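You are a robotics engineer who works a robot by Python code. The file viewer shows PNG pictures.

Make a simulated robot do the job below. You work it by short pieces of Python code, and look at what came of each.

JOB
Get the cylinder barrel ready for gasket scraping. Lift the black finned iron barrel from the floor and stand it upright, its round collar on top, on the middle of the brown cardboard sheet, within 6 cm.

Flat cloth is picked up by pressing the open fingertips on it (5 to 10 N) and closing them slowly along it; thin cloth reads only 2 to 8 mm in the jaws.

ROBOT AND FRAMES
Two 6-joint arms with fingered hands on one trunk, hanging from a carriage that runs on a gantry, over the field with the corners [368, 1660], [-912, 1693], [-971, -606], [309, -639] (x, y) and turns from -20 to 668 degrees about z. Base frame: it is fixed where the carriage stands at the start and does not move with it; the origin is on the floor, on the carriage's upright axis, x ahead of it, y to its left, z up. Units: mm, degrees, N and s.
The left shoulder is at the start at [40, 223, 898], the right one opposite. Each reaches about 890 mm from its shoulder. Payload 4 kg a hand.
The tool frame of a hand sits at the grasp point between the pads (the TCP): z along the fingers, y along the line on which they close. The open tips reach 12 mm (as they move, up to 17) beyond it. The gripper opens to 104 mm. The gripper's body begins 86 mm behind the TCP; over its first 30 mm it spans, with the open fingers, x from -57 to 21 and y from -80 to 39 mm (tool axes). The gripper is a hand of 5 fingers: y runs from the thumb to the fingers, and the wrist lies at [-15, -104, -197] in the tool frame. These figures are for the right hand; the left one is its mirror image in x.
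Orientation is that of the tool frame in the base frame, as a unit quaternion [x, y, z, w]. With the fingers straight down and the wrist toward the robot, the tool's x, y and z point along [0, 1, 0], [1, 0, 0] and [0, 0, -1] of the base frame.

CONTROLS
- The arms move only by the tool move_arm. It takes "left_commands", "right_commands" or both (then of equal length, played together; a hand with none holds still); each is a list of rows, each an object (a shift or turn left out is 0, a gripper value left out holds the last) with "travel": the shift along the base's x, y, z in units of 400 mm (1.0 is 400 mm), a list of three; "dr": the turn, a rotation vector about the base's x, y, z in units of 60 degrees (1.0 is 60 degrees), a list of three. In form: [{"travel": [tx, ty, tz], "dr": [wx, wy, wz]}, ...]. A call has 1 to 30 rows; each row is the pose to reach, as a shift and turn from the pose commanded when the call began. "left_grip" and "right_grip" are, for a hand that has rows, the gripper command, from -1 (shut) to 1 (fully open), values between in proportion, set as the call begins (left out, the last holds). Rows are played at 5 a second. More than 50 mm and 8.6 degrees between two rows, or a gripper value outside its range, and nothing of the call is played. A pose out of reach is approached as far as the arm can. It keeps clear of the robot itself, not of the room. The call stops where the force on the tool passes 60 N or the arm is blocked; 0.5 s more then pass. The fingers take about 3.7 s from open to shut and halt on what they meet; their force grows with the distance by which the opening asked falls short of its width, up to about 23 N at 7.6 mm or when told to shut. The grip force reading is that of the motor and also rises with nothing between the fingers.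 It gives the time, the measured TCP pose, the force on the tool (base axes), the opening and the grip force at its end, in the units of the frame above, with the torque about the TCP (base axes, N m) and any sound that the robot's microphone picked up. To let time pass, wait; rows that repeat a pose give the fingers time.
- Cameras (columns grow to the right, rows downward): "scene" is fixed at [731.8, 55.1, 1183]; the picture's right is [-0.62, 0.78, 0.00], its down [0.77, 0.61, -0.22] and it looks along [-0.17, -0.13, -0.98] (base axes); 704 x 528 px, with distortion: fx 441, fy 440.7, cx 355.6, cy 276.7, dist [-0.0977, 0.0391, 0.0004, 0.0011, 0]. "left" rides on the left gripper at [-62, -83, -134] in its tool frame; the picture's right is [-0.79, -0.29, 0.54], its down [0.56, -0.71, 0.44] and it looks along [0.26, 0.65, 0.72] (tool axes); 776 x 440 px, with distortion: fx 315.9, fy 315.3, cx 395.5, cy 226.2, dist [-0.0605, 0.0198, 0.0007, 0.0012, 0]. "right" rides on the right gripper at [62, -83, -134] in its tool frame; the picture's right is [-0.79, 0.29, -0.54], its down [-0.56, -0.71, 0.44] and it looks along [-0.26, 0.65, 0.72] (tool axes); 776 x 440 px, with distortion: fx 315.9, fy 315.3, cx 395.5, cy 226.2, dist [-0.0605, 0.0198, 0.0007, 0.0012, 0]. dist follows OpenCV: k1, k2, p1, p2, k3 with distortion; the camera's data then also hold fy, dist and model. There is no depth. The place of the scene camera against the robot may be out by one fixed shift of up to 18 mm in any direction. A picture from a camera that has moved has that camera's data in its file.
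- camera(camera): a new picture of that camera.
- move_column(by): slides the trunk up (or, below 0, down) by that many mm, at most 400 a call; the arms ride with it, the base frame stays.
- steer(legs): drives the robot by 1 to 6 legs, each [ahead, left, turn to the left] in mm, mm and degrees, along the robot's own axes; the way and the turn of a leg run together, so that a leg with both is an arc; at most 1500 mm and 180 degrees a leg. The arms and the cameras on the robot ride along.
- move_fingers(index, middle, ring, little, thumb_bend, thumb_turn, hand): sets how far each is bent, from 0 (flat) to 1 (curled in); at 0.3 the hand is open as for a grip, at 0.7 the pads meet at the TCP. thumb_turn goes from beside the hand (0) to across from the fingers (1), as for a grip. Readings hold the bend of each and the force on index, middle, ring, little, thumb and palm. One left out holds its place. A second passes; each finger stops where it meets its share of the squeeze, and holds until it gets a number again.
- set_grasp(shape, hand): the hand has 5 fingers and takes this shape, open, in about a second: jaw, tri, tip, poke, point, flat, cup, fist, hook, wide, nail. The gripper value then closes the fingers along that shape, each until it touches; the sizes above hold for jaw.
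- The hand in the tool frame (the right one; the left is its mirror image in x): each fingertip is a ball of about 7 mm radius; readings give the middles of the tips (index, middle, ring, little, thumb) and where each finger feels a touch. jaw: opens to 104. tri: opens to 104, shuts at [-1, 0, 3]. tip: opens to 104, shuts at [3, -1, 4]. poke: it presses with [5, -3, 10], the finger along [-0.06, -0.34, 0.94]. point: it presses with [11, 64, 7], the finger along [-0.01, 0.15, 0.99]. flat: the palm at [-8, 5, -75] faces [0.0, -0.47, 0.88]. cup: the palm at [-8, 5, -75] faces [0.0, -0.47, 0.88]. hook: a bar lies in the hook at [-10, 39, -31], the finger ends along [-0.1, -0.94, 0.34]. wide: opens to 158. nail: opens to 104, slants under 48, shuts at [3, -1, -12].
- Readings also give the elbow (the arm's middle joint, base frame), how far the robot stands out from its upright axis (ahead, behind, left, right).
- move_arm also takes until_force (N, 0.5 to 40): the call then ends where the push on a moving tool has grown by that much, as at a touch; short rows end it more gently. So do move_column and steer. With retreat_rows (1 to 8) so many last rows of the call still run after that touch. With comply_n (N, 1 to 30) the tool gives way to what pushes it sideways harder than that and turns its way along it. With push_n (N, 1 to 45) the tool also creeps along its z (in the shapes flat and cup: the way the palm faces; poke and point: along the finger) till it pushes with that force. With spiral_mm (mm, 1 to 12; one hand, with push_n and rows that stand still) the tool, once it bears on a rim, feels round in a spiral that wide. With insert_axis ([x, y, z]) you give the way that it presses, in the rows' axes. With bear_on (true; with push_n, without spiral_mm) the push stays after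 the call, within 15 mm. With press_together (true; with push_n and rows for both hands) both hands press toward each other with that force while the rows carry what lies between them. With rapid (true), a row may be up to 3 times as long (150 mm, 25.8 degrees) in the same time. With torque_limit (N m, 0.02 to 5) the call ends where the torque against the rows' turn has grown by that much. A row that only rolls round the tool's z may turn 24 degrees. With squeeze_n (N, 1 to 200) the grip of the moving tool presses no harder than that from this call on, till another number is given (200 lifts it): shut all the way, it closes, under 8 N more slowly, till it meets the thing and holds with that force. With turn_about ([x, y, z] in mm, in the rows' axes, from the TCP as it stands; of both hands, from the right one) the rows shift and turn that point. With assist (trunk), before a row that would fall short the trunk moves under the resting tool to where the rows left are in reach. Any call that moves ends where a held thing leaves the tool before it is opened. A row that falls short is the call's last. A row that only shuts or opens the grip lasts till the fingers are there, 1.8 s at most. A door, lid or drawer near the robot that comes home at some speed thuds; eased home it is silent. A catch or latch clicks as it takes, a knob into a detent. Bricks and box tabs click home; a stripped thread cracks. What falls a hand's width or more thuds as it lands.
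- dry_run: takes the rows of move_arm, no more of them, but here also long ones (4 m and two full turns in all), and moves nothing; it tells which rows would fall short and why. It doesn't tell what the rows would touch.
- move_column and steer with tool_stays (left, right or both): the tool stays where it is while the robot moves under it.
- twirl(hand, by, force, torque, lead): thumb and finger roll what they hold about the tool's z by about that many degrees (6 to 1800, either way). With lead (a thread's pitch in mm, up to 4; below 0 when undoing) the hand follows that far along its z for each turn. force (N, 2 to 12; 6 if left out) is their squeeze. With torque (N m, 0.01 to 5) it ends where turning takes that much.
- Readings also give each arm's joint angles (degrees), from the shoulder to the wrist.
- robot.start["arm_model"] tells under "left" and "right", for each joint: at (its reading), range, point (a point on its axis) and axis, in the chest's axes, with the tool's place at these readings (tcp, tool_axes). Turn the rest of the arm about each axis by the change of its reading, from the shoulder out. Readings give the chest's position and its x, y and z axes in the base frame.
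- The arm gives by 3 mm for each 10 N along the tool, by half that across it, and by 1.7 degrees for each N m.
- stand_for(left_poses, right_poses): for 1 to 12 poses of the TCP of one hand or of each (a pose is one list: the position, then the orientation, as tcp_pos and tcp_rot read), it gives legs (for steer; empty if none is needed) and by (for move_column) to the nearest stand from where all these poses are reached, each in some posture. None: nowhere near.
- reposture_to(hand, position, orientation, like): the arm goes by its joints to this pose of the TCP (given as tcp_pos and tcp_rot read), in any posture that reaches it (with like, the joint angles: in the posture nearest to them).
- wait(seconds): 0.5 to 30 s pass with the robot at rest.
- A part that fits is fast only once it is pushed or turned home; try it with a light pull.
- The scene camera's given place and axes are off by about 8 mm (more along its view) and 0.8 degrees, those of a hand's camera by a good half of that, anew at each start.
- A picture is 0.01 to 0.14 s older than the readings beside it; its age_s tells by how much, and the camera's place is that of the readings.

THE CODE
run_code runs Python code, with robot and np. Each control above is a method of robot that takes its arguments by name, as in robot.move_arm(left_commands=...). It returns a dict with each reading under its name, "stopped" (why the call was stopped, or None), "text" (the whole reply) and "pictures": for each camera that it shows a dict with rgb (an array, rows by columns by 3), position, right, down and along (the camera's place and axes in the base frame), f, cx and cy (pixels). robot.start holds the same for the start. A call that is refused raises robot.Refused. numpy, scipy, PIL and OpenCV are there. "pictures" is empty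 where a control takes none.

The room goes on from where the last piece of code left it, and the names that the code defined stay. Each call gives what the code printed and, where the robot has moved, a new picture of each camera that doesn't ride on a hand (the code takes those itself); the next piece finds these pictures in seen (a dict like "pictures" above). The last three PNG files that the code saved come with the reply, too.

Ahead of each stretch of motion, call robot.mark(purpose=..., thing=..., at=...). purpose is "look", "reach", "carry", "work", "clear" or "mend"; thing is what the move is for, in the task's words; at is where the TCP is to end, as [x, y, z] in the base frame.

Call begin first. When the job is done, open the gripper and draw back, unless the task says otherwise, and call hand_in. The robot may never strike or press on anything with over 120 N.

Request:
begin()

```text
The code runs in /workdir/runs/start0.
time: 0.0
left_tcp_pos: [379.3, 415.0, 191.0]
left_tcp_rot: [0.707, 0.707, 0.0, 0.0]
left_ft_force: [-0.3, 0.5, 0.6]
left_wrist_torque: [0.0, -0.02, -0.02]
left_grip_width: 103.6
left_gripper_force: 0.0
left_shape: jaw
left_bend: [0.3, 0.3, 0.3, 0.3, 0.3, 0.98]
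left_finger forces: [0.0, 0.0, 0.0, 0.1, 0.0, 0.1]
left_fingertips: [[-10.9, 58.2, 3.1], [10.4, 58.9, 4.6], [30.1, 59.8, 0.8], [54.7, 54.4, -18.0], [0.5, -58.5, 1.8]]
left_joint angles: [-6.8, 17.4, 0.0, 67.9, 29.8, -25.7, -15.1]
left_elbow: [31.7, 325.3, 567.0]
right_tcp_pos: [504.6, -364.1, 293.4]
right_tcp_rot: [0.707, 0.707, 0.001, 0.0]
right_ft_force: [-0.5, -0.7, -0.2]
right_wrist_torque: [0.0, -0.02, -0.02]
right_grip_width: 103.9
right_gripper_force: 0.0
right_shape: jaw
right_bend: [0.3, 0.3, 0.3, 0.3, 0.3, 0.98]
right_finger forces: [0.0, 0.1, 0.0, 0.0, 0.0, 0.0]
right_fingertips: [[10.9, 58.1, 3.0], [-10.7, 59.4, 3.7], [-30.8, 59.4, -0.1], [-55.2, 55.4, -18.0], [0.9, -59.2, 2.3]]
right_joint angles: [5.7, 12.1, 0.0, 75.9, 14.6, -45.0, -4.1]
right_elbow: [103.7, -297.9, 567.1]
trunk travel left (down, up): [-71.0, 729.0]
robot x, y, heading: [-1.5, 0.1, -0.1]
stands out: [581.0, 94.0, 477.0, 427.0]
chest position: [-0.3, -0.8, 897.8]
chest axes: [[1.0, 0.0, 0.0], [0.0, 1.0, 0.0], [0.0, 0.0, 1.0]]
at 0 s; pictures: scene
```

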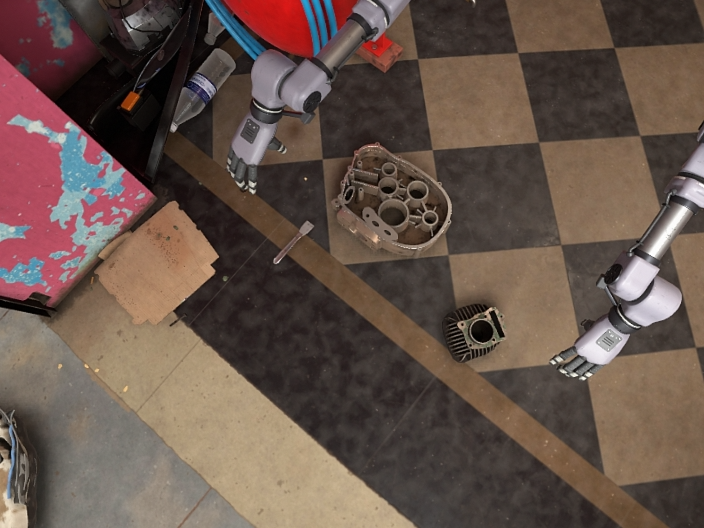

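```python
import cv2, json
from PIL import Image
s=robot.start
print(s.keys())
p=s['pictures']['scene']
print({k:v for k,v in p.items() if k!='rgb'})
print(s['arm_model'])
def save(rgb,name,box=None,sc=1):
    im=Image.fromarray(np.asarray(rgb).astype(np.uint8))
    if box: im=im.crop(box)
    im=im.resize((int(im.width*sc),int(im.height*sc)),Image.BICUBIC)
    im.save(name)
save(p['rgb'],'a.png',(425,285,525,385),8)
l=robot.camera(camera='left'); r=robot.camera(camera='right')
pl=l['pictures']['left']; pr=r['pictures']['right']
print({k:v for k,v in pl.items() if k!='rgb'})
print({k:v for k,v in pr.items() if k!='rgb'})
save(pl['rgb'],'b.png',None,1.5); save(pr['rgb'],'c.png',None,1.5)
```

```text
dict_keys(['stopped', 'text', 'time', 'left_tcp_pos', 'left_tcp_rot', 'left_ft_force', 'left_wrist_torque', 'left_grip_width', 'left_gripper_force', 'left_shape', 'left_bend', 'left_finger forces', 'left_fingertips', 'left_joint angles', 'left_elbow', 'right_tcp_pos', 'right_tcp_rot', 'right_ft_force', 'right_wrist_torque', 'right_grip_width', 'right_gripper_force', 'right_shape', 'right_bend', 'right_finger forces', 'right_fingertips', 'right_joint angles', 'right_elbow', 'trunk travel left (down, up)', 'robot x, y, heading', 'stands out', 'chest position', 'chest axes', 'pictures', 'arm_model'])
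{'position': array([ 731.8,   55.1, 1183. ]), 'right': array([-0.6214,  0.7835,  0.    ]), 'down': array([ 0.7651,  0.6067, -0.2157]), 'along': array([-0.169 , -0.134 , -0.9765]), 'f': 441.0, 'cx': 355.6, 'cy': 276.7, 'fy': 440.7, 'dist': array([-0.0977,  0.0391,  0.0004,  0.0011,  0.    ]), 'model': 'radial', 'age_s': 0.098}
{'left': {'at': [-6.83, 17.42, 0.0, 67.87, 29.85, -25.73, -15.07], 'range': [[-66.0, 170.0], [-23.0, 147.0], [0.0, 0.0], [2.0, 144.0], [-164.0, 164.0], [-115.0, 115.0], [-172.0, 172.0]], 'point': [[40.0, 152.4, 0.0], [40.0, 223.0, 0.0], [28.2, 253.9, -97.8], [30.9, 326.0, -329.6], [103.1, 345.6, -401.0], [274.3, 429.7, -508.9], [307.4, 429.7, -552.8]], 'axis': [[0.0, -1.0, 0.0], [0.9929, 0.0, -0.119], [0.0, 0.0, 0.0], [-0.0356, -0.9541, -0.2972], [-0.8769, -0.1128, 0.4672], [0.2076, -0.9656, 0.1566], [-0.6019, 0.0001, 0.7986]], 'slides': [False, False, False, False, False, False, False], 'tcp': [378.8, 414.6, -706.1], 'tool_axes': [[0.0001, 1.0, -0.0001], [1.0, -0.0001, 0.0001], [0.0001, -0.0001, -1.0]]}, 'right': {'at': [5.65, 12.08, 0.0, 75.95, 14.64, -44.98, -4.12], 'range': [[-66.0, 170.0], [-23.0, 147.0], [0.0, 0.0], [2.0, 144.0], [-164.0, 164.0], [-115.0, 115.0], [-172.0, 172.0]], 'point': [[40.0, -152.3, 0.0], [40.0, -223.0, 0.0], [49.9, -244.6, -100.4], [103.2, -295.0, -331.9], [196.5, -306.2, -375.1], [400.5, -379.2, -407.3], [433.6, -379.2, -451.3]], 'axis': [[0.0, -1.0, 0.0], [-0.9951, 0.0, -0.0985], [0.0, 0.0, 0.0], [-0.0206, -0.9779, 0.2082], [0.9887, -0.0508, -0.1407], [-0.0574, -0.9974, -0.0431], [0.6018, -0.0001, -0.7987]], 'slides': [False, False, False, False, False, False, False], 'tcp': [505.0, -364.3, -604.6], 'tool_axes': [[-0.0001, 1.0, -0.0001], [1.0, 0.0001, -0.0001], [-0.0001, -0.0001, -1.0]]}}
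{'position': array([296.5, 354. , 323.7]), 'right': array([-0.2877, -0.7889, -0.543 ]), 'down': array([-0.706 ,  0.5578, -0.4362]), 'along': array([ 0.647 ,  0.258 , -0.7175]), 'f': 315.9, 'cx': 395.5, 'cy': 226.2, 'fy': 315.3, 'dist': array([-0.0605,  0.0198,  0.0007,  0.0012,  0.    ]), 'model': 'radial', 'age_s': 0.111}
{'position': array([ 422.6, -303.2,  428. ]), 'right': array([ 0.2881, -0.789 ,  0.5427]), 'down': array([-0.7053, -0.5582, -0.4371]), 'along': array([ 0.6477, -0.2568, -0.7173]), 'f': 315.9, 'cx': 395.5, 'cy': 226.2, 'fy': 315.3, 'dist': array([-0.0605,  0.0198,  0.0007,  0.0012,  0.    ]), 'model': 'radial', 'age_s': 0.101}
at 0 s; pictures: a.png, b.png, c.png
```

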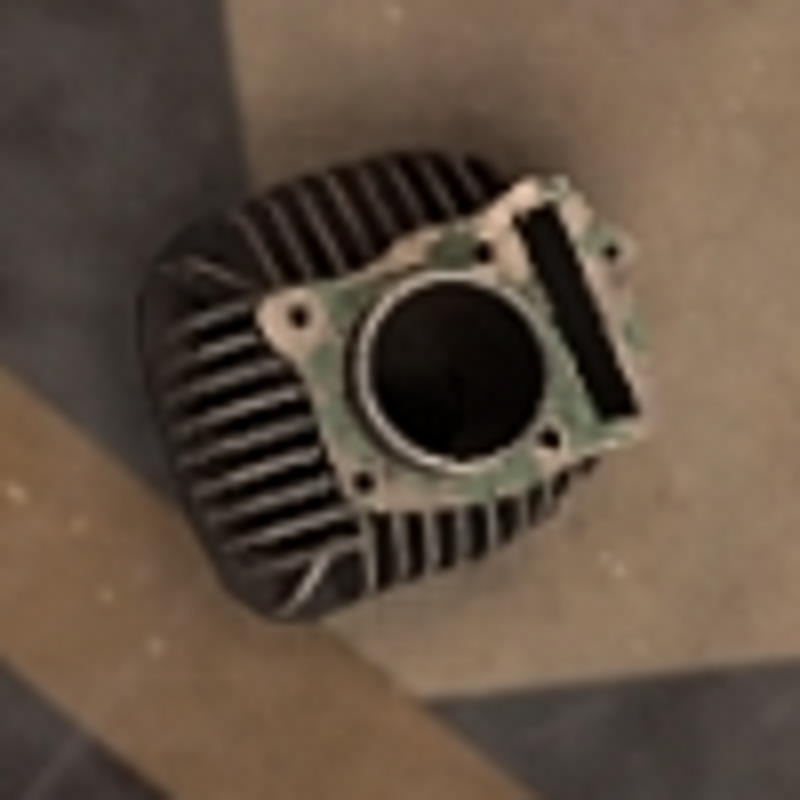

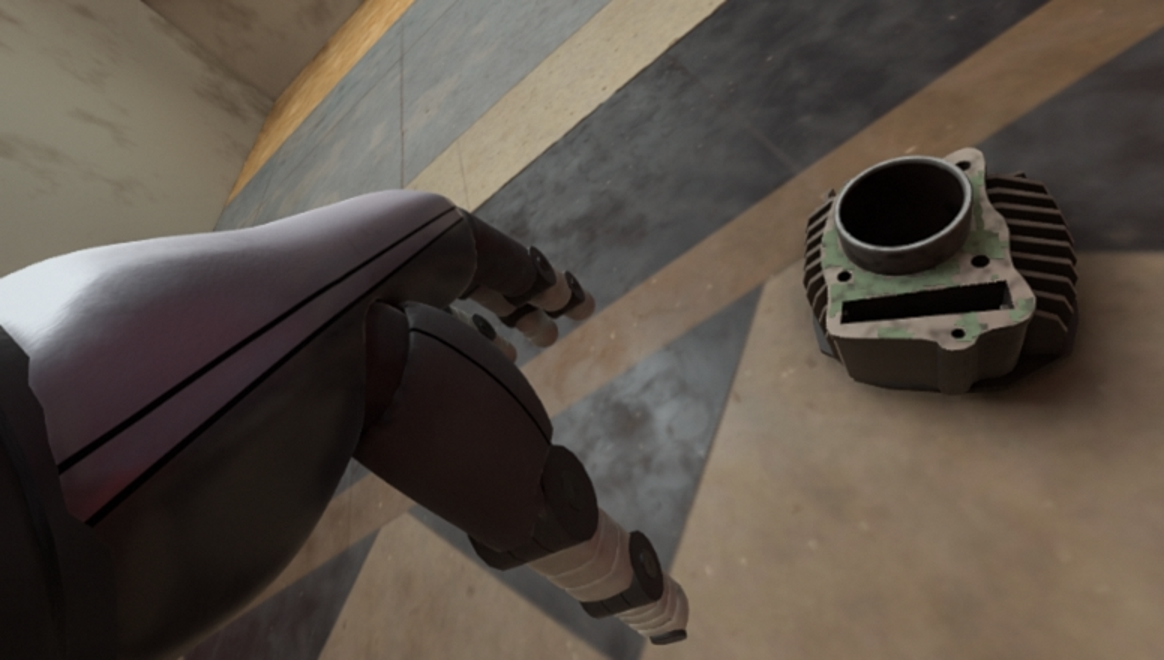

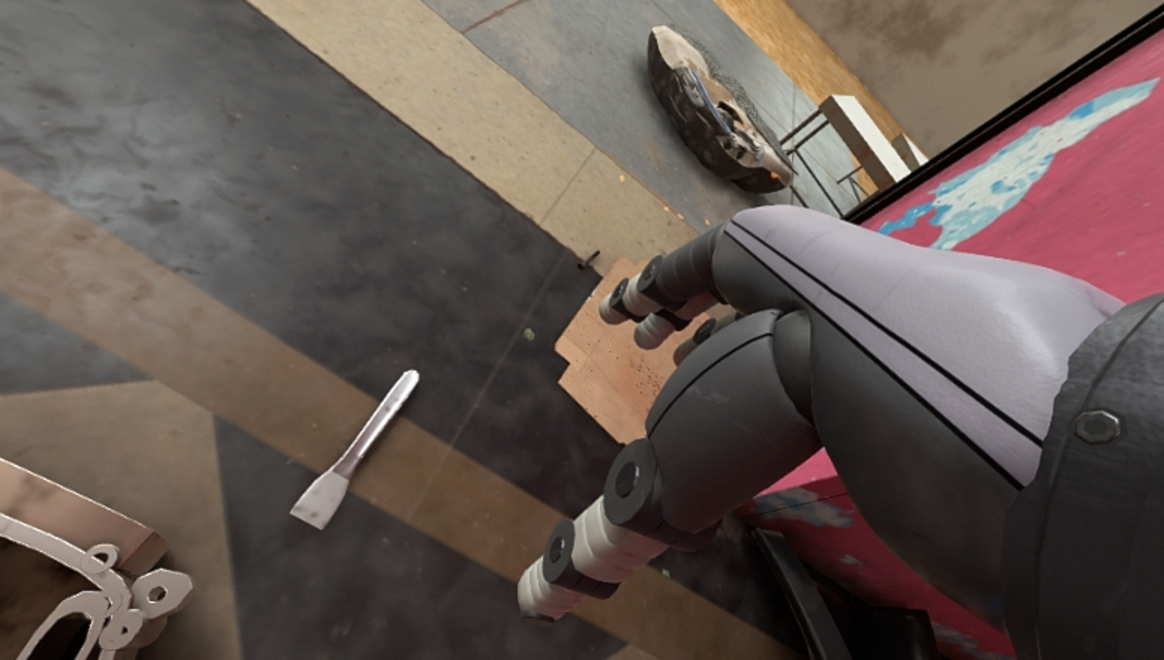

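```python
def K(p): return np.array([[p['f'],0,p['cx']],[0,p['fy'],p['cy']],[0,0,1.]])
def Rm(p): return np.stack([p['right'],p['down'],p['along']],1)
def ray(p,uv):
    n=cv2.undistortPoints(np.array([[uv]],float),K(p),np.array(p['dist'],float))[0,0]
    d=Rm(p)@np.array([n[0],n[1],1]); return np.array(p['position'],float),d/np.linalg.norm(d)
def onz(p,uv,z=0):
    o,d=ray(p,uv); return o+d*(z-o[2])/d[2]
def proj(p,X):
    X=np.atleast_2d(np.array(X,float)); c=(X-p['position'])@Rm(p)
    return cv2.projectPoints(c,np.zeros(3),np.zeros(3),K(p),np.array(p['dist'],float))[0][:,0]
def tri(*obs):
    A=np.zeros((3,3));b=np.zeros(3);rs=[]
    for p_,uv in obs:
        o,d=ray(p_,uv);M=np.eye(3)-np.outer(d,d);A+=M;b+=M@o;rs.append((o,M))
    X=np.linalg.solve(A,b); return X.round(1),[round(float(np.linalg.norm(M@(X-o))),1) for o,M in rs]
ps=p
save(pl['rgb'],'a.png',(520,85,740,275),5)
save(ps['rgb'],'b.png',(60,160,260,360),5)
save(ps['rgb'],'c.png',None,2)
```

```text
at 0 s; pictures: a.png, b.png, c.png
```

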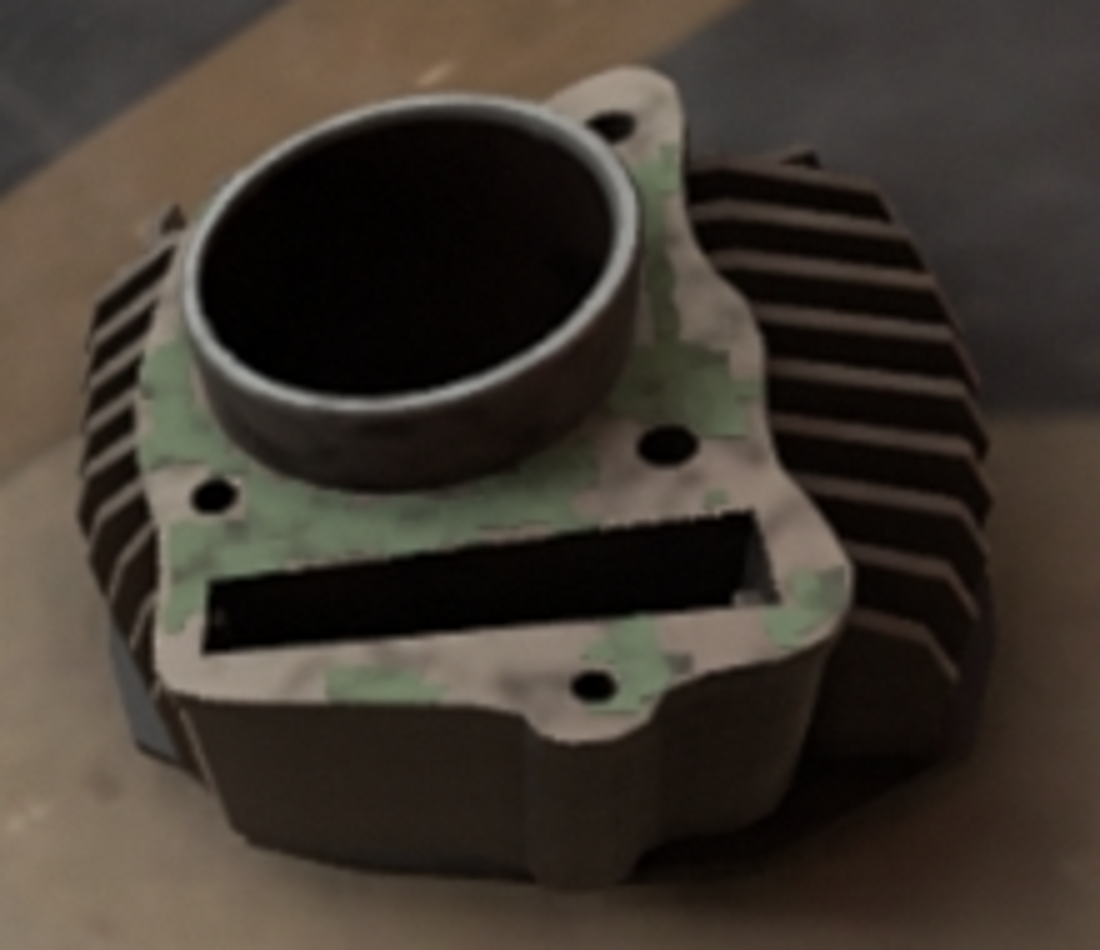

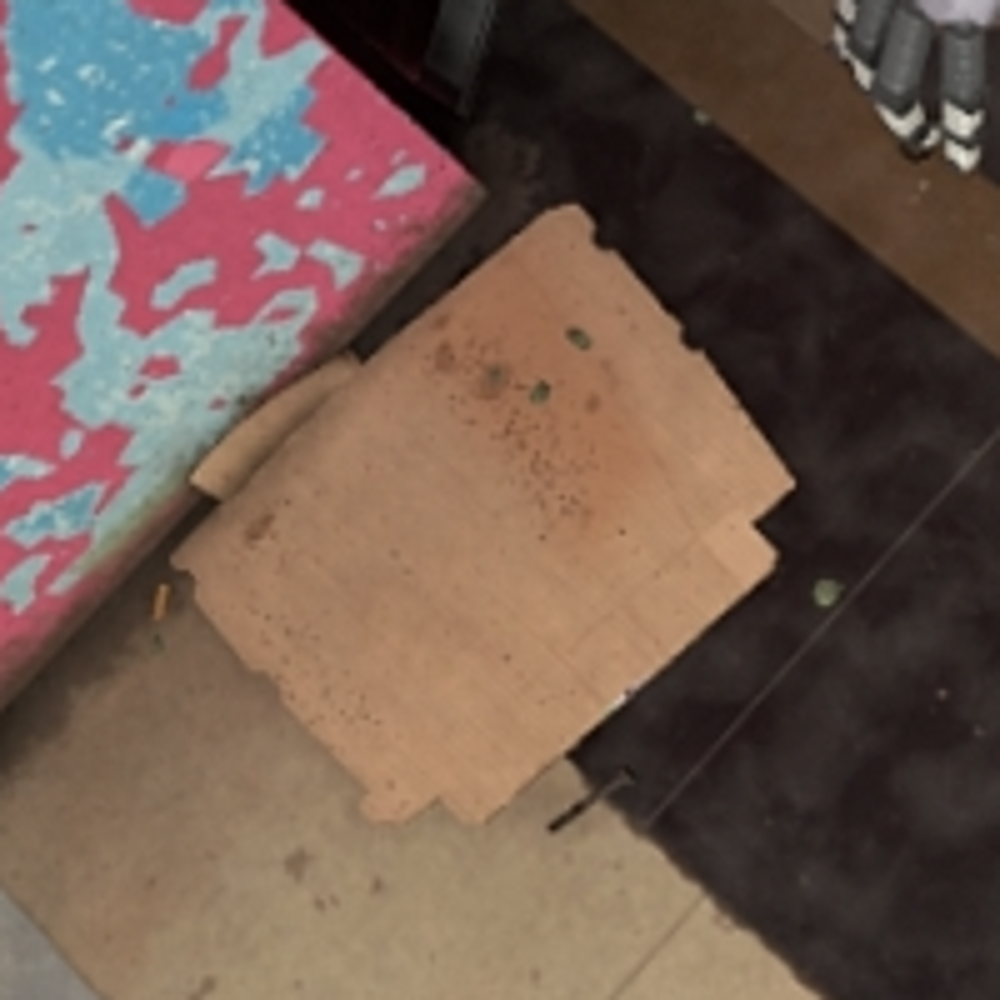

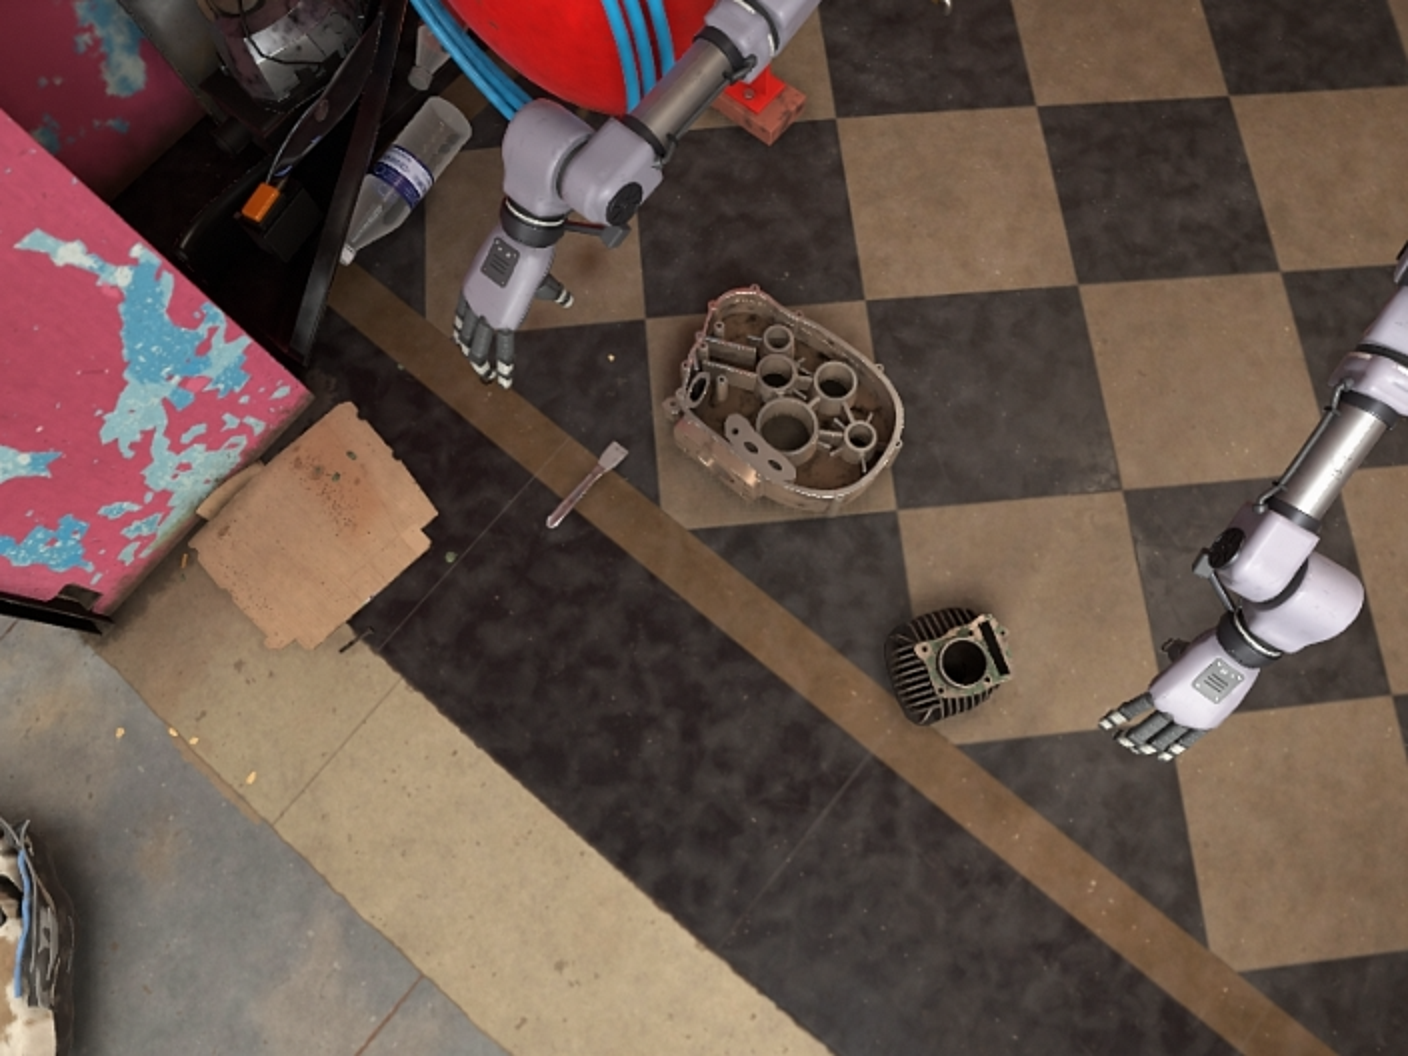

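```python
S=lambda u,v:(425+u/8-0.5,285+v/8-0.5)
L=lambda u,v:(520+u/5-0.5,85+v/5-0.5)
pairs={'h1':((299,317),(611,127)),'h2':((484,252),(667,445)),'h3':((549,439),(214,495)),'h4':((612,251),(594,686)),
'slotA':((513,215),(752,513)),'slotB':((553,203),(779,602)),'slotC':((641,413),(202,655)),'slotD':((603,421),(208,582)),'collar':((455,370),(412,250))}
for k,(a,b) in pairs.items(): print(k,tri((ps,S(*a)),(pl,L(*b))))
# floor checks
print('tile corner', onz(ps,(955/2,745/2)), onz(pl,(765/1.5,283/1.5)), tri((ps,(955/2,745/2)),(pl,(765/1.5,283/1.5))))
print('scraper tip', onz(ps,(550/2,527/2)), onz(pr,(415/1.5,372/1.5)), tri((ps,(550/2,527/2)),(pr,(415/1.5,372/1.5))))
C=lambda u,v:(60+u/5-.5,160+v/5-.5)
print('card corner', onz(ps,C(796,485)), onz(pr,(555/1.5,347/1.5)), tri((ps,C(796,485)),(pr,(555/1.5,347/1.5))))
print('card corner', onz(ps,C(778,562)), onz(pr,(558/1.5,381/1.5)))
pts=[(570,203),(796,485),(778,562),(480,825),(375,820),(170,562),(190,482),(350,350)]
P=np.array([onz(ps,C(*q)) for q in pts]); print(P.round())
print('wall',onz(ps,C(487,190)),onz(ps,C(0,715)))
for z in (80,85,90,95,100):
    rim=[(188,290),(200,220),(260,150),(350,108),(460,94),(560,115),(620,165),(640,225),(610,300),(540,365),(440,402),(350,410),(250,385),(205,345)]
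    Q=np.array([onz(pl,L(*q),z)[:2] for q in rim]); A=np.c_[2*Q,np.ones(len(Q))]; c=np.linalg.lstsq(A,(Q**2).sum(1),rcond=None)[0]; R=np.sqrt(c[2]+c[0]**2+c[1]**2)
    rim2=[(354,372),(455,270),(553,368),(455,472)]
    Q2=np.array([onz(ps,S(*q),z)[:2] for q in rim2])
    print(z,c[:2].round(1),round(2*R,1),np.std(np.linalg.norm(Q-c[:2],axis=1)).round(2),Q2.mean(0).round(1),np.linalg.norm(Q2[0]-Q2[2]).round(1),np.linalg.norm(Q2[1]-Q2[3]).round(1))
```

```text
h1 (array([471.2, 195.5,  66.8]), [5.9, 5.9])
h2 (array([417. , 230.8,  65.1]), [6.2, 6.2])
h3 (array([452.6, 282.7,  67.3]), [6.9, 6.9])
h4 (array([390.6, 263.8,  64.6]), [6.4, 6.4])
slotA (array([401.1, 231.2,  64.3]), [6.0, 6.0])
slotB (array([388.7, 238.8,  62.7]), [5.1, 5.1])
slotC (array([427.6, 301.7,  67.6]), [7.2, 7.2])
slotD (array([437.8, 293.3,  68.9]), [7.3, 7.3])
collar (array([458.5, 241.1,  87.9]), [5.4, 5.4])
tile corner [530.23159527 307.16756688   0.        ] [531.47326822 317.6220258    0.        ] (array([531.3, 312.7,  -2.9]), [5.1, 5.1])
scraper tip [ 636.68513706 -305.91399807    0.        ] [ 642.03653219 -301.37905046    0.        ] (array([ 637.2, -302.1,   10.3]), [0.8, 0.8])
card corner [ 720.16038115 -444.20029918    0.        ] [ 764.07367548 -415.82323763    0.        ] (array([ 719.2, -408.6,   61.7]), [9.0, 9.0])
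card corner [ 759.3455872  -422.22843191    0.        ] [ 725.75479474 -436.12105538    0.        ]
[[ 678. -666.    0.]
 [ 720. -444.    0.]
 [ 759. -422.    0.]
 [ 973. -454.    0.]
 [1009. -502.    0.]
 [ 980. -701.    0.]
 [ 939. -726.    0.]
 [ 824. -707.    0.]]
wall [ 702.64963067 -711.61579725    0.        ] [1105.44589531 -716.73726538    0.        ]
80 [469.6 243. ] 66.2 0.59 [453.7 237.8] 63.5 63.6
85 [466.1 245.3] 64.8 0.58 [455. 237.] 63.2 63.3
90 [462.5 247.6] 63.5 0.56 [456.3 236.2] 62.9 63.0
95 [459.  249.9] 62.1 0.55 [457.5 235.4] 62.6 62.7
100 [455.4 252.1] 60.8 0.54 [458.8 234.5] 62.3 62.4
at 0 s; pictures: none, as the robot has not moved
```

```python
from scipy.spatial.transform import Rotation as Rot
from scipy.optimize import least_squares
b=onz(pl,L(585,888),0); print('boss foot',b)
for z in (60,64,68,72): print(z,onz(pl,L(590,742),z).round(1))
# cardboard centroid
hsv=cv2.cvtColor(np.asarray(ps['rgb']).astype(np.uint8),cv2.COLOR_RGB2HSV)
poly=[(545,210),(578,203),(596,245),(615,250),(685,330),(705,350),(796,485),(752,525),(778,555),(775,572),(480,825),(460,822),(440,797),(400,822),(372,820),(360,795),(270,680),(195,600),(190,575),(170,562),(222,500),(190,482),(260,405),(350,350),(362,362)]
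Pp=np.array([onz(ps,C(*q),2)[:2] for q in poly],np.float32); m=cv2.moments(Pp); print('centroid',m['m10']/m['m00'],m['m01']/m['m00'],cv2.minAreaRect(Pp))
for nm,uv in dict(brick=(385,70),tank=(300,56),hose=(255,52),bottle=(205,85),frame=(150,182),crank=(392,200),crankL=(335,200),crankR=(452,210),crankB=(415,257),crankT=(378,143),e1=(703,0),e2=(703,130),e3=(703,260),e4=(703,400),e5=(703,527),top=(470,2)).items():
    print(nm,onz(ps,uv,0).round(),onz(ps,uv,300).round())
print(robot.stand_for(right_poses=[[461,246,87,.707,.707,0,0],[461,246,220,.707,.707,0,0]]))
print(robot.stand_for(right_poses=[[850,-570,88,.707,.707,0,0],[850,-570,220,.707,.707,0,0]]))
print(robot.stand_for(left_poses=[[850,-570,88,.707,.707,0,0],[850,-570,220,.707,.707,0,0]]))
```

```text
boss foot [3.88381027e+02 2.73882777e+02 5.68434189e-14]
60 [389.1 273.8  60. ]
64 [387.7 275.   64. ]
68 [386.3 276.2  68. ]
72 [384.9 277.4  72. ]
centroid 845.2707877981562 -571.5409172128003 ((844.8258666992188, -575.3565063476562), (283.0291748046875, 309.2826843261719), 80.74430084228516)
brick [ -51. -448.    0.] [ 148. -321.  300.]
tank [  74. -693.    0.] [ 241. -503.  300.]
hose [ 150. -818.    0.] [ 297. -597.  300.]
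bottle [ 338. -861.    0.] [ 438. -629.  300.]
frame [ 680. -764.    0.] [ 693. -556.  300.]
crank [ 286. -166.    0.] [ 399. -110.  300.]
crankL [ 387. -294.    0.] [ 475. -205.  300.]
crankR [202. -13.   0.] [337.   4. 300.]
crankB [381. -13.   0.] [470.   4. 300.]
crankT [ 166. -308.    0.] [ 310. -216.  300.]
e1 [-973.  220.    0.] [-541.  178.  300.]
e2 [-521.  453.    0.] [-203.  352.  300.]
e3 [-139.  652.    0.] [ 82. 501. 300.]
e4 [210. 844.   0.] [342. 644. 300.]
e5 [ 489. 1001.    0.] [551. 761. 300.]
top [-445. -392.    0.] [-147. -279.  300.]
{'stopped': None, 'text': 'legs: [[334.3, 470.3, 0.0]]\nby: 0.0', 'legs': [[334.3, 470.3, 0.0]], 'by': 0.0, 'pictures': {}}
{'stopped': None, 'text': 'legs: None\nby: None', 'legs': None, 'by': None, 'pictures': {}}
{'stopped': None, 'text': 'legs: None\nby: None', 'legs': None, 'by': None, 'pictures': {}}
at 0 s; pictures: scene
```

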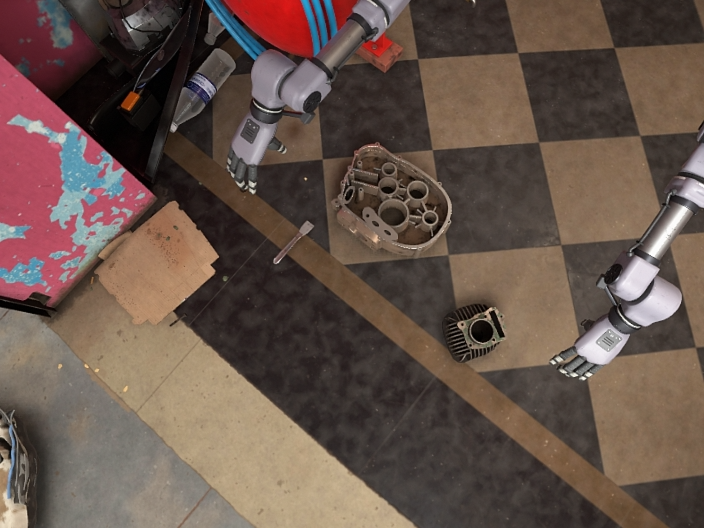

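```python
AM=s['arm_model']
def fk(h,q):
    m=AM[h];R=np.eye(3);t=np.zeros(3);pts=[]
    for i in range(7):
        a=np.array(m['axis'][i]);P=np.array(m['point'][i]);pts.append(R@P+t)
        if np.linalg.norm(a)<.5: continue
        Ri=Rot.from_rotvec(a/np.linalg.norm(a)*np.radians(q[i]-m['at'][i])).as_matrix()
        t=R@(P-Ri@P)+t;R=R@Ri
    return R@np.array(m['tcp'])+t,R@np.array(m['tool_axes']).T,np.array(pts)
Rz=lambda a:Rot.from_euler('z',a,degrees=True).as_matrix()
R0=np.array([[0,1,0],[1,0,0],[0,0,-1.]]).T
idx=[0,1,3,4,5,6]
def ik(h,pos,R,q0=None):
    m=AM[h];q0=np.array(m['at'] if q0 is None else q0,float);rg=np.array(m['range'])[idx]
    def f(x):
        q=np.zeros(7);q[idx]=x;P,Rr,_=fk(h,q)
        return np.r_[P-pos,Rot.from_matrix(Rr@R.T).as_rotvec()*400]
    r=least_squares(f,np.clip(q0[idx],rg[:,0]+.01,rg[:,1]-.01),bounds=(rg[:,0],rg[:,1]),max_nfev=60)
    q=np.zeros(7);q[idx]=r.x;return q,np.linalg.norm(r.fun)
def test(h,base,cz,pos,yaw,q0=None,show=True):
    B=np.array([base[0],base[1],cz]);Rb=Rz(base[2])
    q,e=ik(h,Rb.T@(np.array(pos)-B),Rb.T@Rz(yaw)@R0,q0)
    pts=fk(h,q)[2]@Rb.T+B
    if show: print(h,base,cz,pos,yaw,'err',round(e,1),'q',q.round(),'sh',pts[1].round(),'el',pts[3].round(),'wr',pts[5].round())
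    return q,e
for base in [(315,-300,0),(315,-350,0),(315,-300,20),(315,-350,20),(315,-300,40),(315,-380,40),(315,-300,60),(315,-400,60)]:
    for yaw in (0,-20,-40):
        test('right',base,828,(845,-570,88),yaw)
```

```text
right (315, -300, 0) 828 (845, -570, 88) 0 err 9.7 q [31.  0.  0. 10.  4. -4. -4.] sh [ 355. -523.  828.] el [ 558. -523.  548.] wr [ 735. -586.  293.]
right (315, -300, 0) 828 (845, -570, 88) -20 err 10.9 q [  30.    5.    0.    2. -118.   -8.  134.] sh [ 355. -523.  828.] el [ 551. -551.  545.] wr [ 735. -548.  294.]
right (315, -300, 0) 828 (845, -570, 88) -40 err 18.4 q [ 30.  -1.   0.   2. -86. -23. 120.] sh [ 355. -523.  828.] el [ 553. -517.  545.] wr [ 743. -516.  300.]
right (315, -350, 0) 828 (845, -570, 88) 0 err 13.6 q [ 25.  -3.   0.  15. -41.  -4.  40.] sh [ 355. -573.  828.] el [ 528. -555.  530.] wr [ 735. -587.  297.]
right (315, -350, 0) 828 (845, -570, 88) -20 err 11.0 q [  29.   -0.    0.    2. -109.  -13.  125.] sh [ 355. -573.  828.] el [ 550. -571.  543.] wr [ 735. -549.  294.]
right (315, -350, 0) 828 (845, -570, 88) -40 err 20.8 q [ 30.  -5.   0.   2. -87. -27. 120.] sh [ 355. -573.  828.] el [ 552. -542.  546.] wr [ 742. -518.  301.]
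right (315, -300, 20) 828 (845, -570, 88) 0 err 0.0 q [  4.  13.   0.  42.  -4. -12.  27.] sh [ 429. -496.  828.] el [ 507. -548.  496.] wr [ 740. -585.  285.]
right (315, -300, 20) 828 (845, -570, 88) -20 err 0.0 q [  6.  11.   0.  36. -45. -18.  82.] sh [ 429. -496.  828.] el [ 510. -537.  495.] wr [ 742. -548.  285.]
right (315, -300, 20) 828 (845, -570, 88) -40 err 0.0 q [  9.   9.   0.  32. -49. -31. 101.] sh [ 429. -496.  828.] el [ 526. -515.  497.] wr [ 755. -514.  285.]
right (315, -350, 20) 828 (845, -570, 88) 0 err 0.0 q [  5.   8.   0.  41. -21. -13.  41.] sh [ 429. -546.  828.] el [ 504. -572.  492.] wr [ 740. -585.  285.]
right (315, -350, 20) 828 (845, -570, 88) -20 err 0.0 q [  7.   7.   0.  36. -51. -21.  85.] sh [ 429. -546.  828.] el [ 509. -561.  492.] wr [ 742. -548.  285.]
right (315, -350, 20) 828 (845, -570, 88) -40 err 0.0 q [ 11.   4.   0.  31. -54. -34. 104.] sh [ 429. -546.  828.] el [ 528. -537.  497.] wr [ 755. -514.  285.]
right (315, -300, 40) 828 (845, -570, 88) 0 err 1.9 q [ -17.   32.    0.   42. -116.   -0.  172.] sh [ 489. -445.  828.] el [ 561. -619.  539.] wr [ 740. -583.  286.]
right (315, -300, 40) 828 (845, -570, 88) -20 err 0.0 q [-15.  21.   0.  48. -40. -22. 105.] sh [ 489. -445.  828.] el [ 527. -576.  511.] wr [ 742. -548.  285.]
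right (315, -300, 40) 828 (845, -570, 88) -40 err 0.0 q [-11.  19.   0.  49. -32. -37. 110.] sh [ 489. -445.  828.] el [ 532. -552.  502.] wr [ 755. -514.  285.]
right (315, -380, 40) 828 (845, -570, 88) 0 err 0.0 q [-13.  18.   0.  50. -42. -14.  88.] sh [ 489. -525.  828.] el [ 522. -636.  502.] wr [ 740. -585.  285.]
right (315, -380, 40) 828 (845, -570, 88) -20 err 0.0 q [-11.  15.   0.  51. -40. -30.  99.] sh [ 489. -525.  828.] el [ 520. -613.  495.] wr [ 742. -548.  285.]
right (315, -380, 40) 828 (845, -570, 88) -40 err 0.0 q [ -6.  12.   0.  50. -37. -44. 109.] sh [ 489. -525.  828.] el [ 530. -586.  490.] wr [ 755. -514.  285.]
right (315, -300, 60) 828 (845, -570, 88) 0 err 19.3 q [-37.  31.   0.  46. -91. -12. 172.] sh [ 528. -377.  828.] el [ 606. -600.  576.] wr [ 738. -569.  296.]
right (315, -300, 60) 828 (845, -570, 88) -20 err 0.0 q [-34.  26.   0.  46. -52. -20. 145.] sh [ 528. -377.  828.] el [ 584. -578.  553.] wr [ 742. -548.  285.]
right (315, -300, 60) 828 (845, -570, 88) -40 err 0.0 q [-31.  23.   0.  52. -25. -36. 133.] sh [ 528. -377.  828.] el [ 579. -562.  541.] wr [ 755. -514.  285.]
right (315, -400, 60) 828 (845, -570, 88) 0 err 0.0 q [-31.  24.   0.  51. -63. -17. 136.] sh [ 528. -477.  828.] el [ 583. -663.  542.] wr [ 740. -585.  285.]
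right (315, -400, 60) 828 (845, -570, 88) -20 err 0.0 q [-28.  20.   0.  57. -37. -33. 122.] sh [ 528. -477.  828.] el [ 568. -643.  528.] wr [ 742. -548.  285.]
right (315, -400, 60) 828 (845, -570, 88) -40 err 0.0 q [-24.  19.   0.  58. -25. -48. 125.] sh [ 528. -477.  828.] el [ 572. -620.  517.] wr [ 755. -514.  285.]
at 0 s; pictures: none, as the robot has not moved
```

```python
for base in [(150,330,0),(200,330,0),(200,380,0),(250,380,0),(180,280,15),(180,250,25)]:
    for cz in (828,):
        for z in (86,220):
            test('right',base,cz,(461,246,z),-30)
print()
for base in [(310,-250,25),(310,-280,25),(310,-280,30),(310,-320,30)]:
    for yaw in (-20,-30):
        for z in (88,220):
            test('right',base,828,(845,-570,z),yaw)
def rows_to(cur_p,cur_q,wps,step=35,astep=6,ease=True):
    # wps: list of (pos,R) ; smooth polyline sampled with ease in/out
    Rc=Rot.from_quat(cur_q);P=[np.array(cur_p,float)]+[np.array(w[0],float) for w in wps]
    V=[np.zeros(3)]+[(Rot.from_matrix(w[1])*Rc.inv()).as_rotvec(degrees=True) for w in wps]
    seg=[max(np.linalg.norm(P[i+1]-P[i])/step,np.linalg.norm(V[i+1]-V[i])/astep,1e-6) for i in range(len(wps))]
    cs=np.r_[0,np.cumsum(seg)];n=int(min(30,max(2,np.ceil(cs[-1]*(1.5 if ease else 1)))))
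    out=[]
    for k in range(1,n+1):
        u=k/n;u=u*u*(3-2*u) if ease else u;t=u*cs[-1]
        pp=np.array([np.interp(t,cs,[a[j] for a in P]) for j in range(3)]);vv=np.array([np.interp(t,cs,[a[j] for a in V]) for j in range(3)])
        out.append({'travel':((pp-P[0])/400).tolist(),'dr':(vv/60).tolist()})
    return out
a=(np.array([261,-114,86+70]),Rz(-30)@R0)
rel=Rz(-28)@np.array([535,-285,0]); bb=(np.array([rel[0],rel[1],88+70]),Rz(-53)@R0)
up=np.array([0,0,130])
print(robot.dry_run(right_commands=rows_to(s['right_tcp_pos'],s['right_tcp_rot'],[(a[0]+up,a[1]),a]))['text'])
print(robot.dry_run(right_commands=rows_to(s['right_tcp_pos'],s['right_tcp_rot'],[(a[0]+up,a[1]),(bb[0]+up,bb[1]),bb]))['text'])
g=(np.clip((np.asarray(ps['rgb'])/255.)**0.6,0,1)*255)
save(g,'a.png',(40,0,440,220),3.5)
g=(np.clip((np.asarray(pl['rgb'])/255.)**0.6,0,1)*255)
save(g,'b.png',(520,85,740,275),5)
```

```text
right (150, 330, 0) 828 (461, 246, 86) -30 err 0.0 q [-12. -19.   0.  47. -96. -31. 107.] sh [190. 107. 828.] el [154. 219. 503.] wr [363. 285. 283.]
right (150, 330, 0) 828 (461, 246, 220) -30 err 68.8 q [-23. -23.   0.  77. -75. -28.  75.] sh [190. 107. 828.] el [ 92. 241. 525.] wr [356. 243. 361.]
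right (200, 330, 0) 828 (461, 246, 86) -30 err 0.0 q [ -19.  -19.    0.   53. -102.  -29.  111.] sh [240. 107. 828.] el [162. 220. 511.] wr [363. 285. 283.]
right (200, 330, 0) 828 (461, 246, 220) -30 err 69.1 q [-33. -23.   0.  80. -88. -23.  88.] sh [240. 107. 828.] el [ 93. 241. 546.] wr [342. 247. 360.]
right (200, 380, 0) 828 (461, 246, 86) -30 err 0.0 q [-21. -15.   0.  57. -93. -26. 105.] sh [240. 157. 828.] el [151. 246. 506.] wr [363. 285. 283.]
right (200, 380, 0) 828 (461, 246, 220) -30 err 41.3 q [-33. -23.   0.  89. -64. -27.  62.] sh [240. 157. 828.] el [ 93. 291. 546.] wr [357. 258. 385.]
right (250, 380, 0) 828 (461, 246, 86) -30 err 0.0 q [ -27.  -15.    0.   61. -100.  -25.  112.] sh [290. 157. 828.] el [164. 243. 518.] wr [363. 285. 283.]
right (250, 380, 0) 828 (461, 246, 220) -30 err 38.6 q [-42. -23.   0.  91. -77. -21.  77.] sh [290. 157. 828.] el [101. 291. 572.] wr [348. 265. 386.]
right (180, 280, 15) 828 (461, 246, 86) -30 err 0.0 q [-17. -20.   0.  51. -95. -38. 116.] sh [276.  75. 828.] el [183. 172. 510.] wr [363. 285. 283.]
right (180, 280, 15) 828 (461, 246, 220) -30 err 71.1 q [-29. -23.   0.  81. -79. -34.  90.] sh [276.  75. 828.] el [117. 171. 537.] wr [367. 235. 365.]
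right (180, 250, 25) 828 (461, 246, 86) -30 err 0.0 q [-17. -20.   0.  51. -90. -44. 121.] sh [310.  65. 828.] el [203. 146. 510.] wr [363. 285. 283.]
right (180, 250, 25) 828 (461, 246, 220) -30 err 69.7 q [-29. -23.   0.  82. -74. -41.  93.] sh [310.  65. 828.] el [140. 134. 536.] wr [383. 235. 370.]

right (310, -250, 25) 828 (845, -570, 88) -20 err 0.0 q [  1.  18.   0.  35. -40. -14.  86.] sh [ 440. -435.  828.] el [ 518. -518.  502.] wr [ 742. -548.  285.]
right (310, -250, 25) 828 (845, -570, 220) -20 err 0.0 q [-17.  26.   0.  85.  -8. -45.  63.] sh [ 440. -435.  828.] el [ 449. -599.  524.] wr [ 742. -548.  417.]
right (310, -250, 25) 828 (845, -570, 88) -30 err 0.0 q [  2.  17.   0.  35. -41. -21.  94.] sh [ 440. -435.  828.] el [ 521. -508.  500.] wr [ 747. -531.  285.]
right (310, -250, 25) 828 (845, -570, 220) -30 err 0.0 q [-15.  24.   0.  84. -13. -51.  72.] sh [ 440. -435.  828.] el [ 453. -584.  516.] wr [ 747. -531.  417.]
right (310, -280, 25) 828 (845, -570, 88) -20 err 0.0 q [  1.  16.   0.  38. -41. -17.  85.] sh [ 440. -465.  828.] el [ 512. -534.  497.] wr [ 742. -548.  285.]
right (310, -280, 25) 828 (845, -570, 220) -20 err 0.0 q [-15.  22.   0.  85. -11. -47.  61.] sh [ 440. -465.  828.] el [ 447. -606.  512.] wr [ 742. -548.  417.]
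right (310, -280, 25) 828 (845, -570, 88) -30 err 0.0 q [  2.  14.   0.  37. -42. -24.  94.] sh [ 440. -465.  828.] el [ 516. -524.  496.] wr [ 747. -531.  285.]
right (310, -280, 25) 828 (845, -570, 220) -30 err 0.0 q [-13.  20.   0.  84. -16. -53.  71.] sh [ 440. -465.  828.] el [ 451. -590.  506.] wr [ 747. -531.  417.]
right (310, -280, 30) 828 (845, -570, 88) -20 err 0.0 q [ -4.  18.   0.  41. -39. -18.  91.] sh [ 456. -453.  828.] el [ 514. -545.  500.] wr [ 742. -548.  285.]
right (310, -280, 30) 828 (845, -570, 220) -20 err 0.0 q [-22.  27.   0.  87. -11. -47.  71.] sh [ 456. -453.  828.] el [ 460. -631.  532.] wr [ 742. -548.  417.]
right (310, -280, 30) 828 (845, -570, 88) -30 err 0.0 q [ -3.  17.   0.  41. -39. -26.  97.] sh [ 456. -453.  828.] el [ 517. -533.  498.] wr [ 747. -531.  285.]
right (310, -280, 30) 828 (845, -570, 220) -30 err 0.0 q [-19.  25.   0.  87. -14. -54.  79.] sh [ 456. -453.  828.] el [ 463. -616.  523.] wr [ 747. -531.  417.]
right (310, -320, 30) 828 (845, -570, 88) -20 err 0.0 q [ -3.  15.   0.  44. -41. -22.  90.] sh [ 456. -493.  828.] el [ 510. -565.  494.] wr [ 742. -548.  285.]
right (310, -320, 30) 828 (845, -570, 220) -20 err 0.0 q [-18.  21.   0.  88. -15. -50.  68.] sh [ 456. -493.  828.] el [ 456. -638.  515.] wr [ 742. -548.  417.]
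right (310, -320, 30) 828 (845, -570, 88) -30 err 0.0 q [ -2.  14.   0.  43. -41. -29.  97.] sh [ 456. -493.  828.] el [ 514. -553.  493.] wr [ 747. -531.  285.]
right (310, -320, 30) 828 (845, -570, 220) -30 err 0.0 q [-16.  19.   0.  87. -19. -57.  77.] sh [ 456. -493.  828.] el [ 460. -622.  508.] wr [ 747. -531.  417.]
right hand would fall short: row 10, 11, 12, 13, 14, 15, 16, 17, 18, 19, 20, 21 (row 10: the arm would meet the robot's body; short by 36.0 mm and 3.0 degrees; no clear posture reaches the last pose from here; it does with the tool turned by [7.0, 13.0, 0.0] degrees about the base axes; with assist the robot looks for a place from which the rows are in reach)
right fingertips at the last pose, as now bent (base frame): [[317.0, -134.0, 153.0], [308.0, -152.0, 152.0], [297.0, -171.0, 156.0], [282.0, -189.0, 174.0], [210.0, -85.0, 154.0]]
right hand would fall short: row 9, 10, 11, 12, 13, 14, 15, 16 (row 9: the arm would meet the robot's body; short by 3.0 mm and 0.0 degrees; another posture of the arm reaches the last pose; with assist the robot looks for a place from which the rows are in reach)
right fingertips at the last pose, as now bent (base frame): [[383.0, -543.0, 155.0], [367.0, -556.0, 154.0], [350.0, -569.0, 158.0], [328.0, -580.0, 176.0], [304.0, -456.0, 156.0]]
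at 0 s; pictures: scene, a.png, b.png
```

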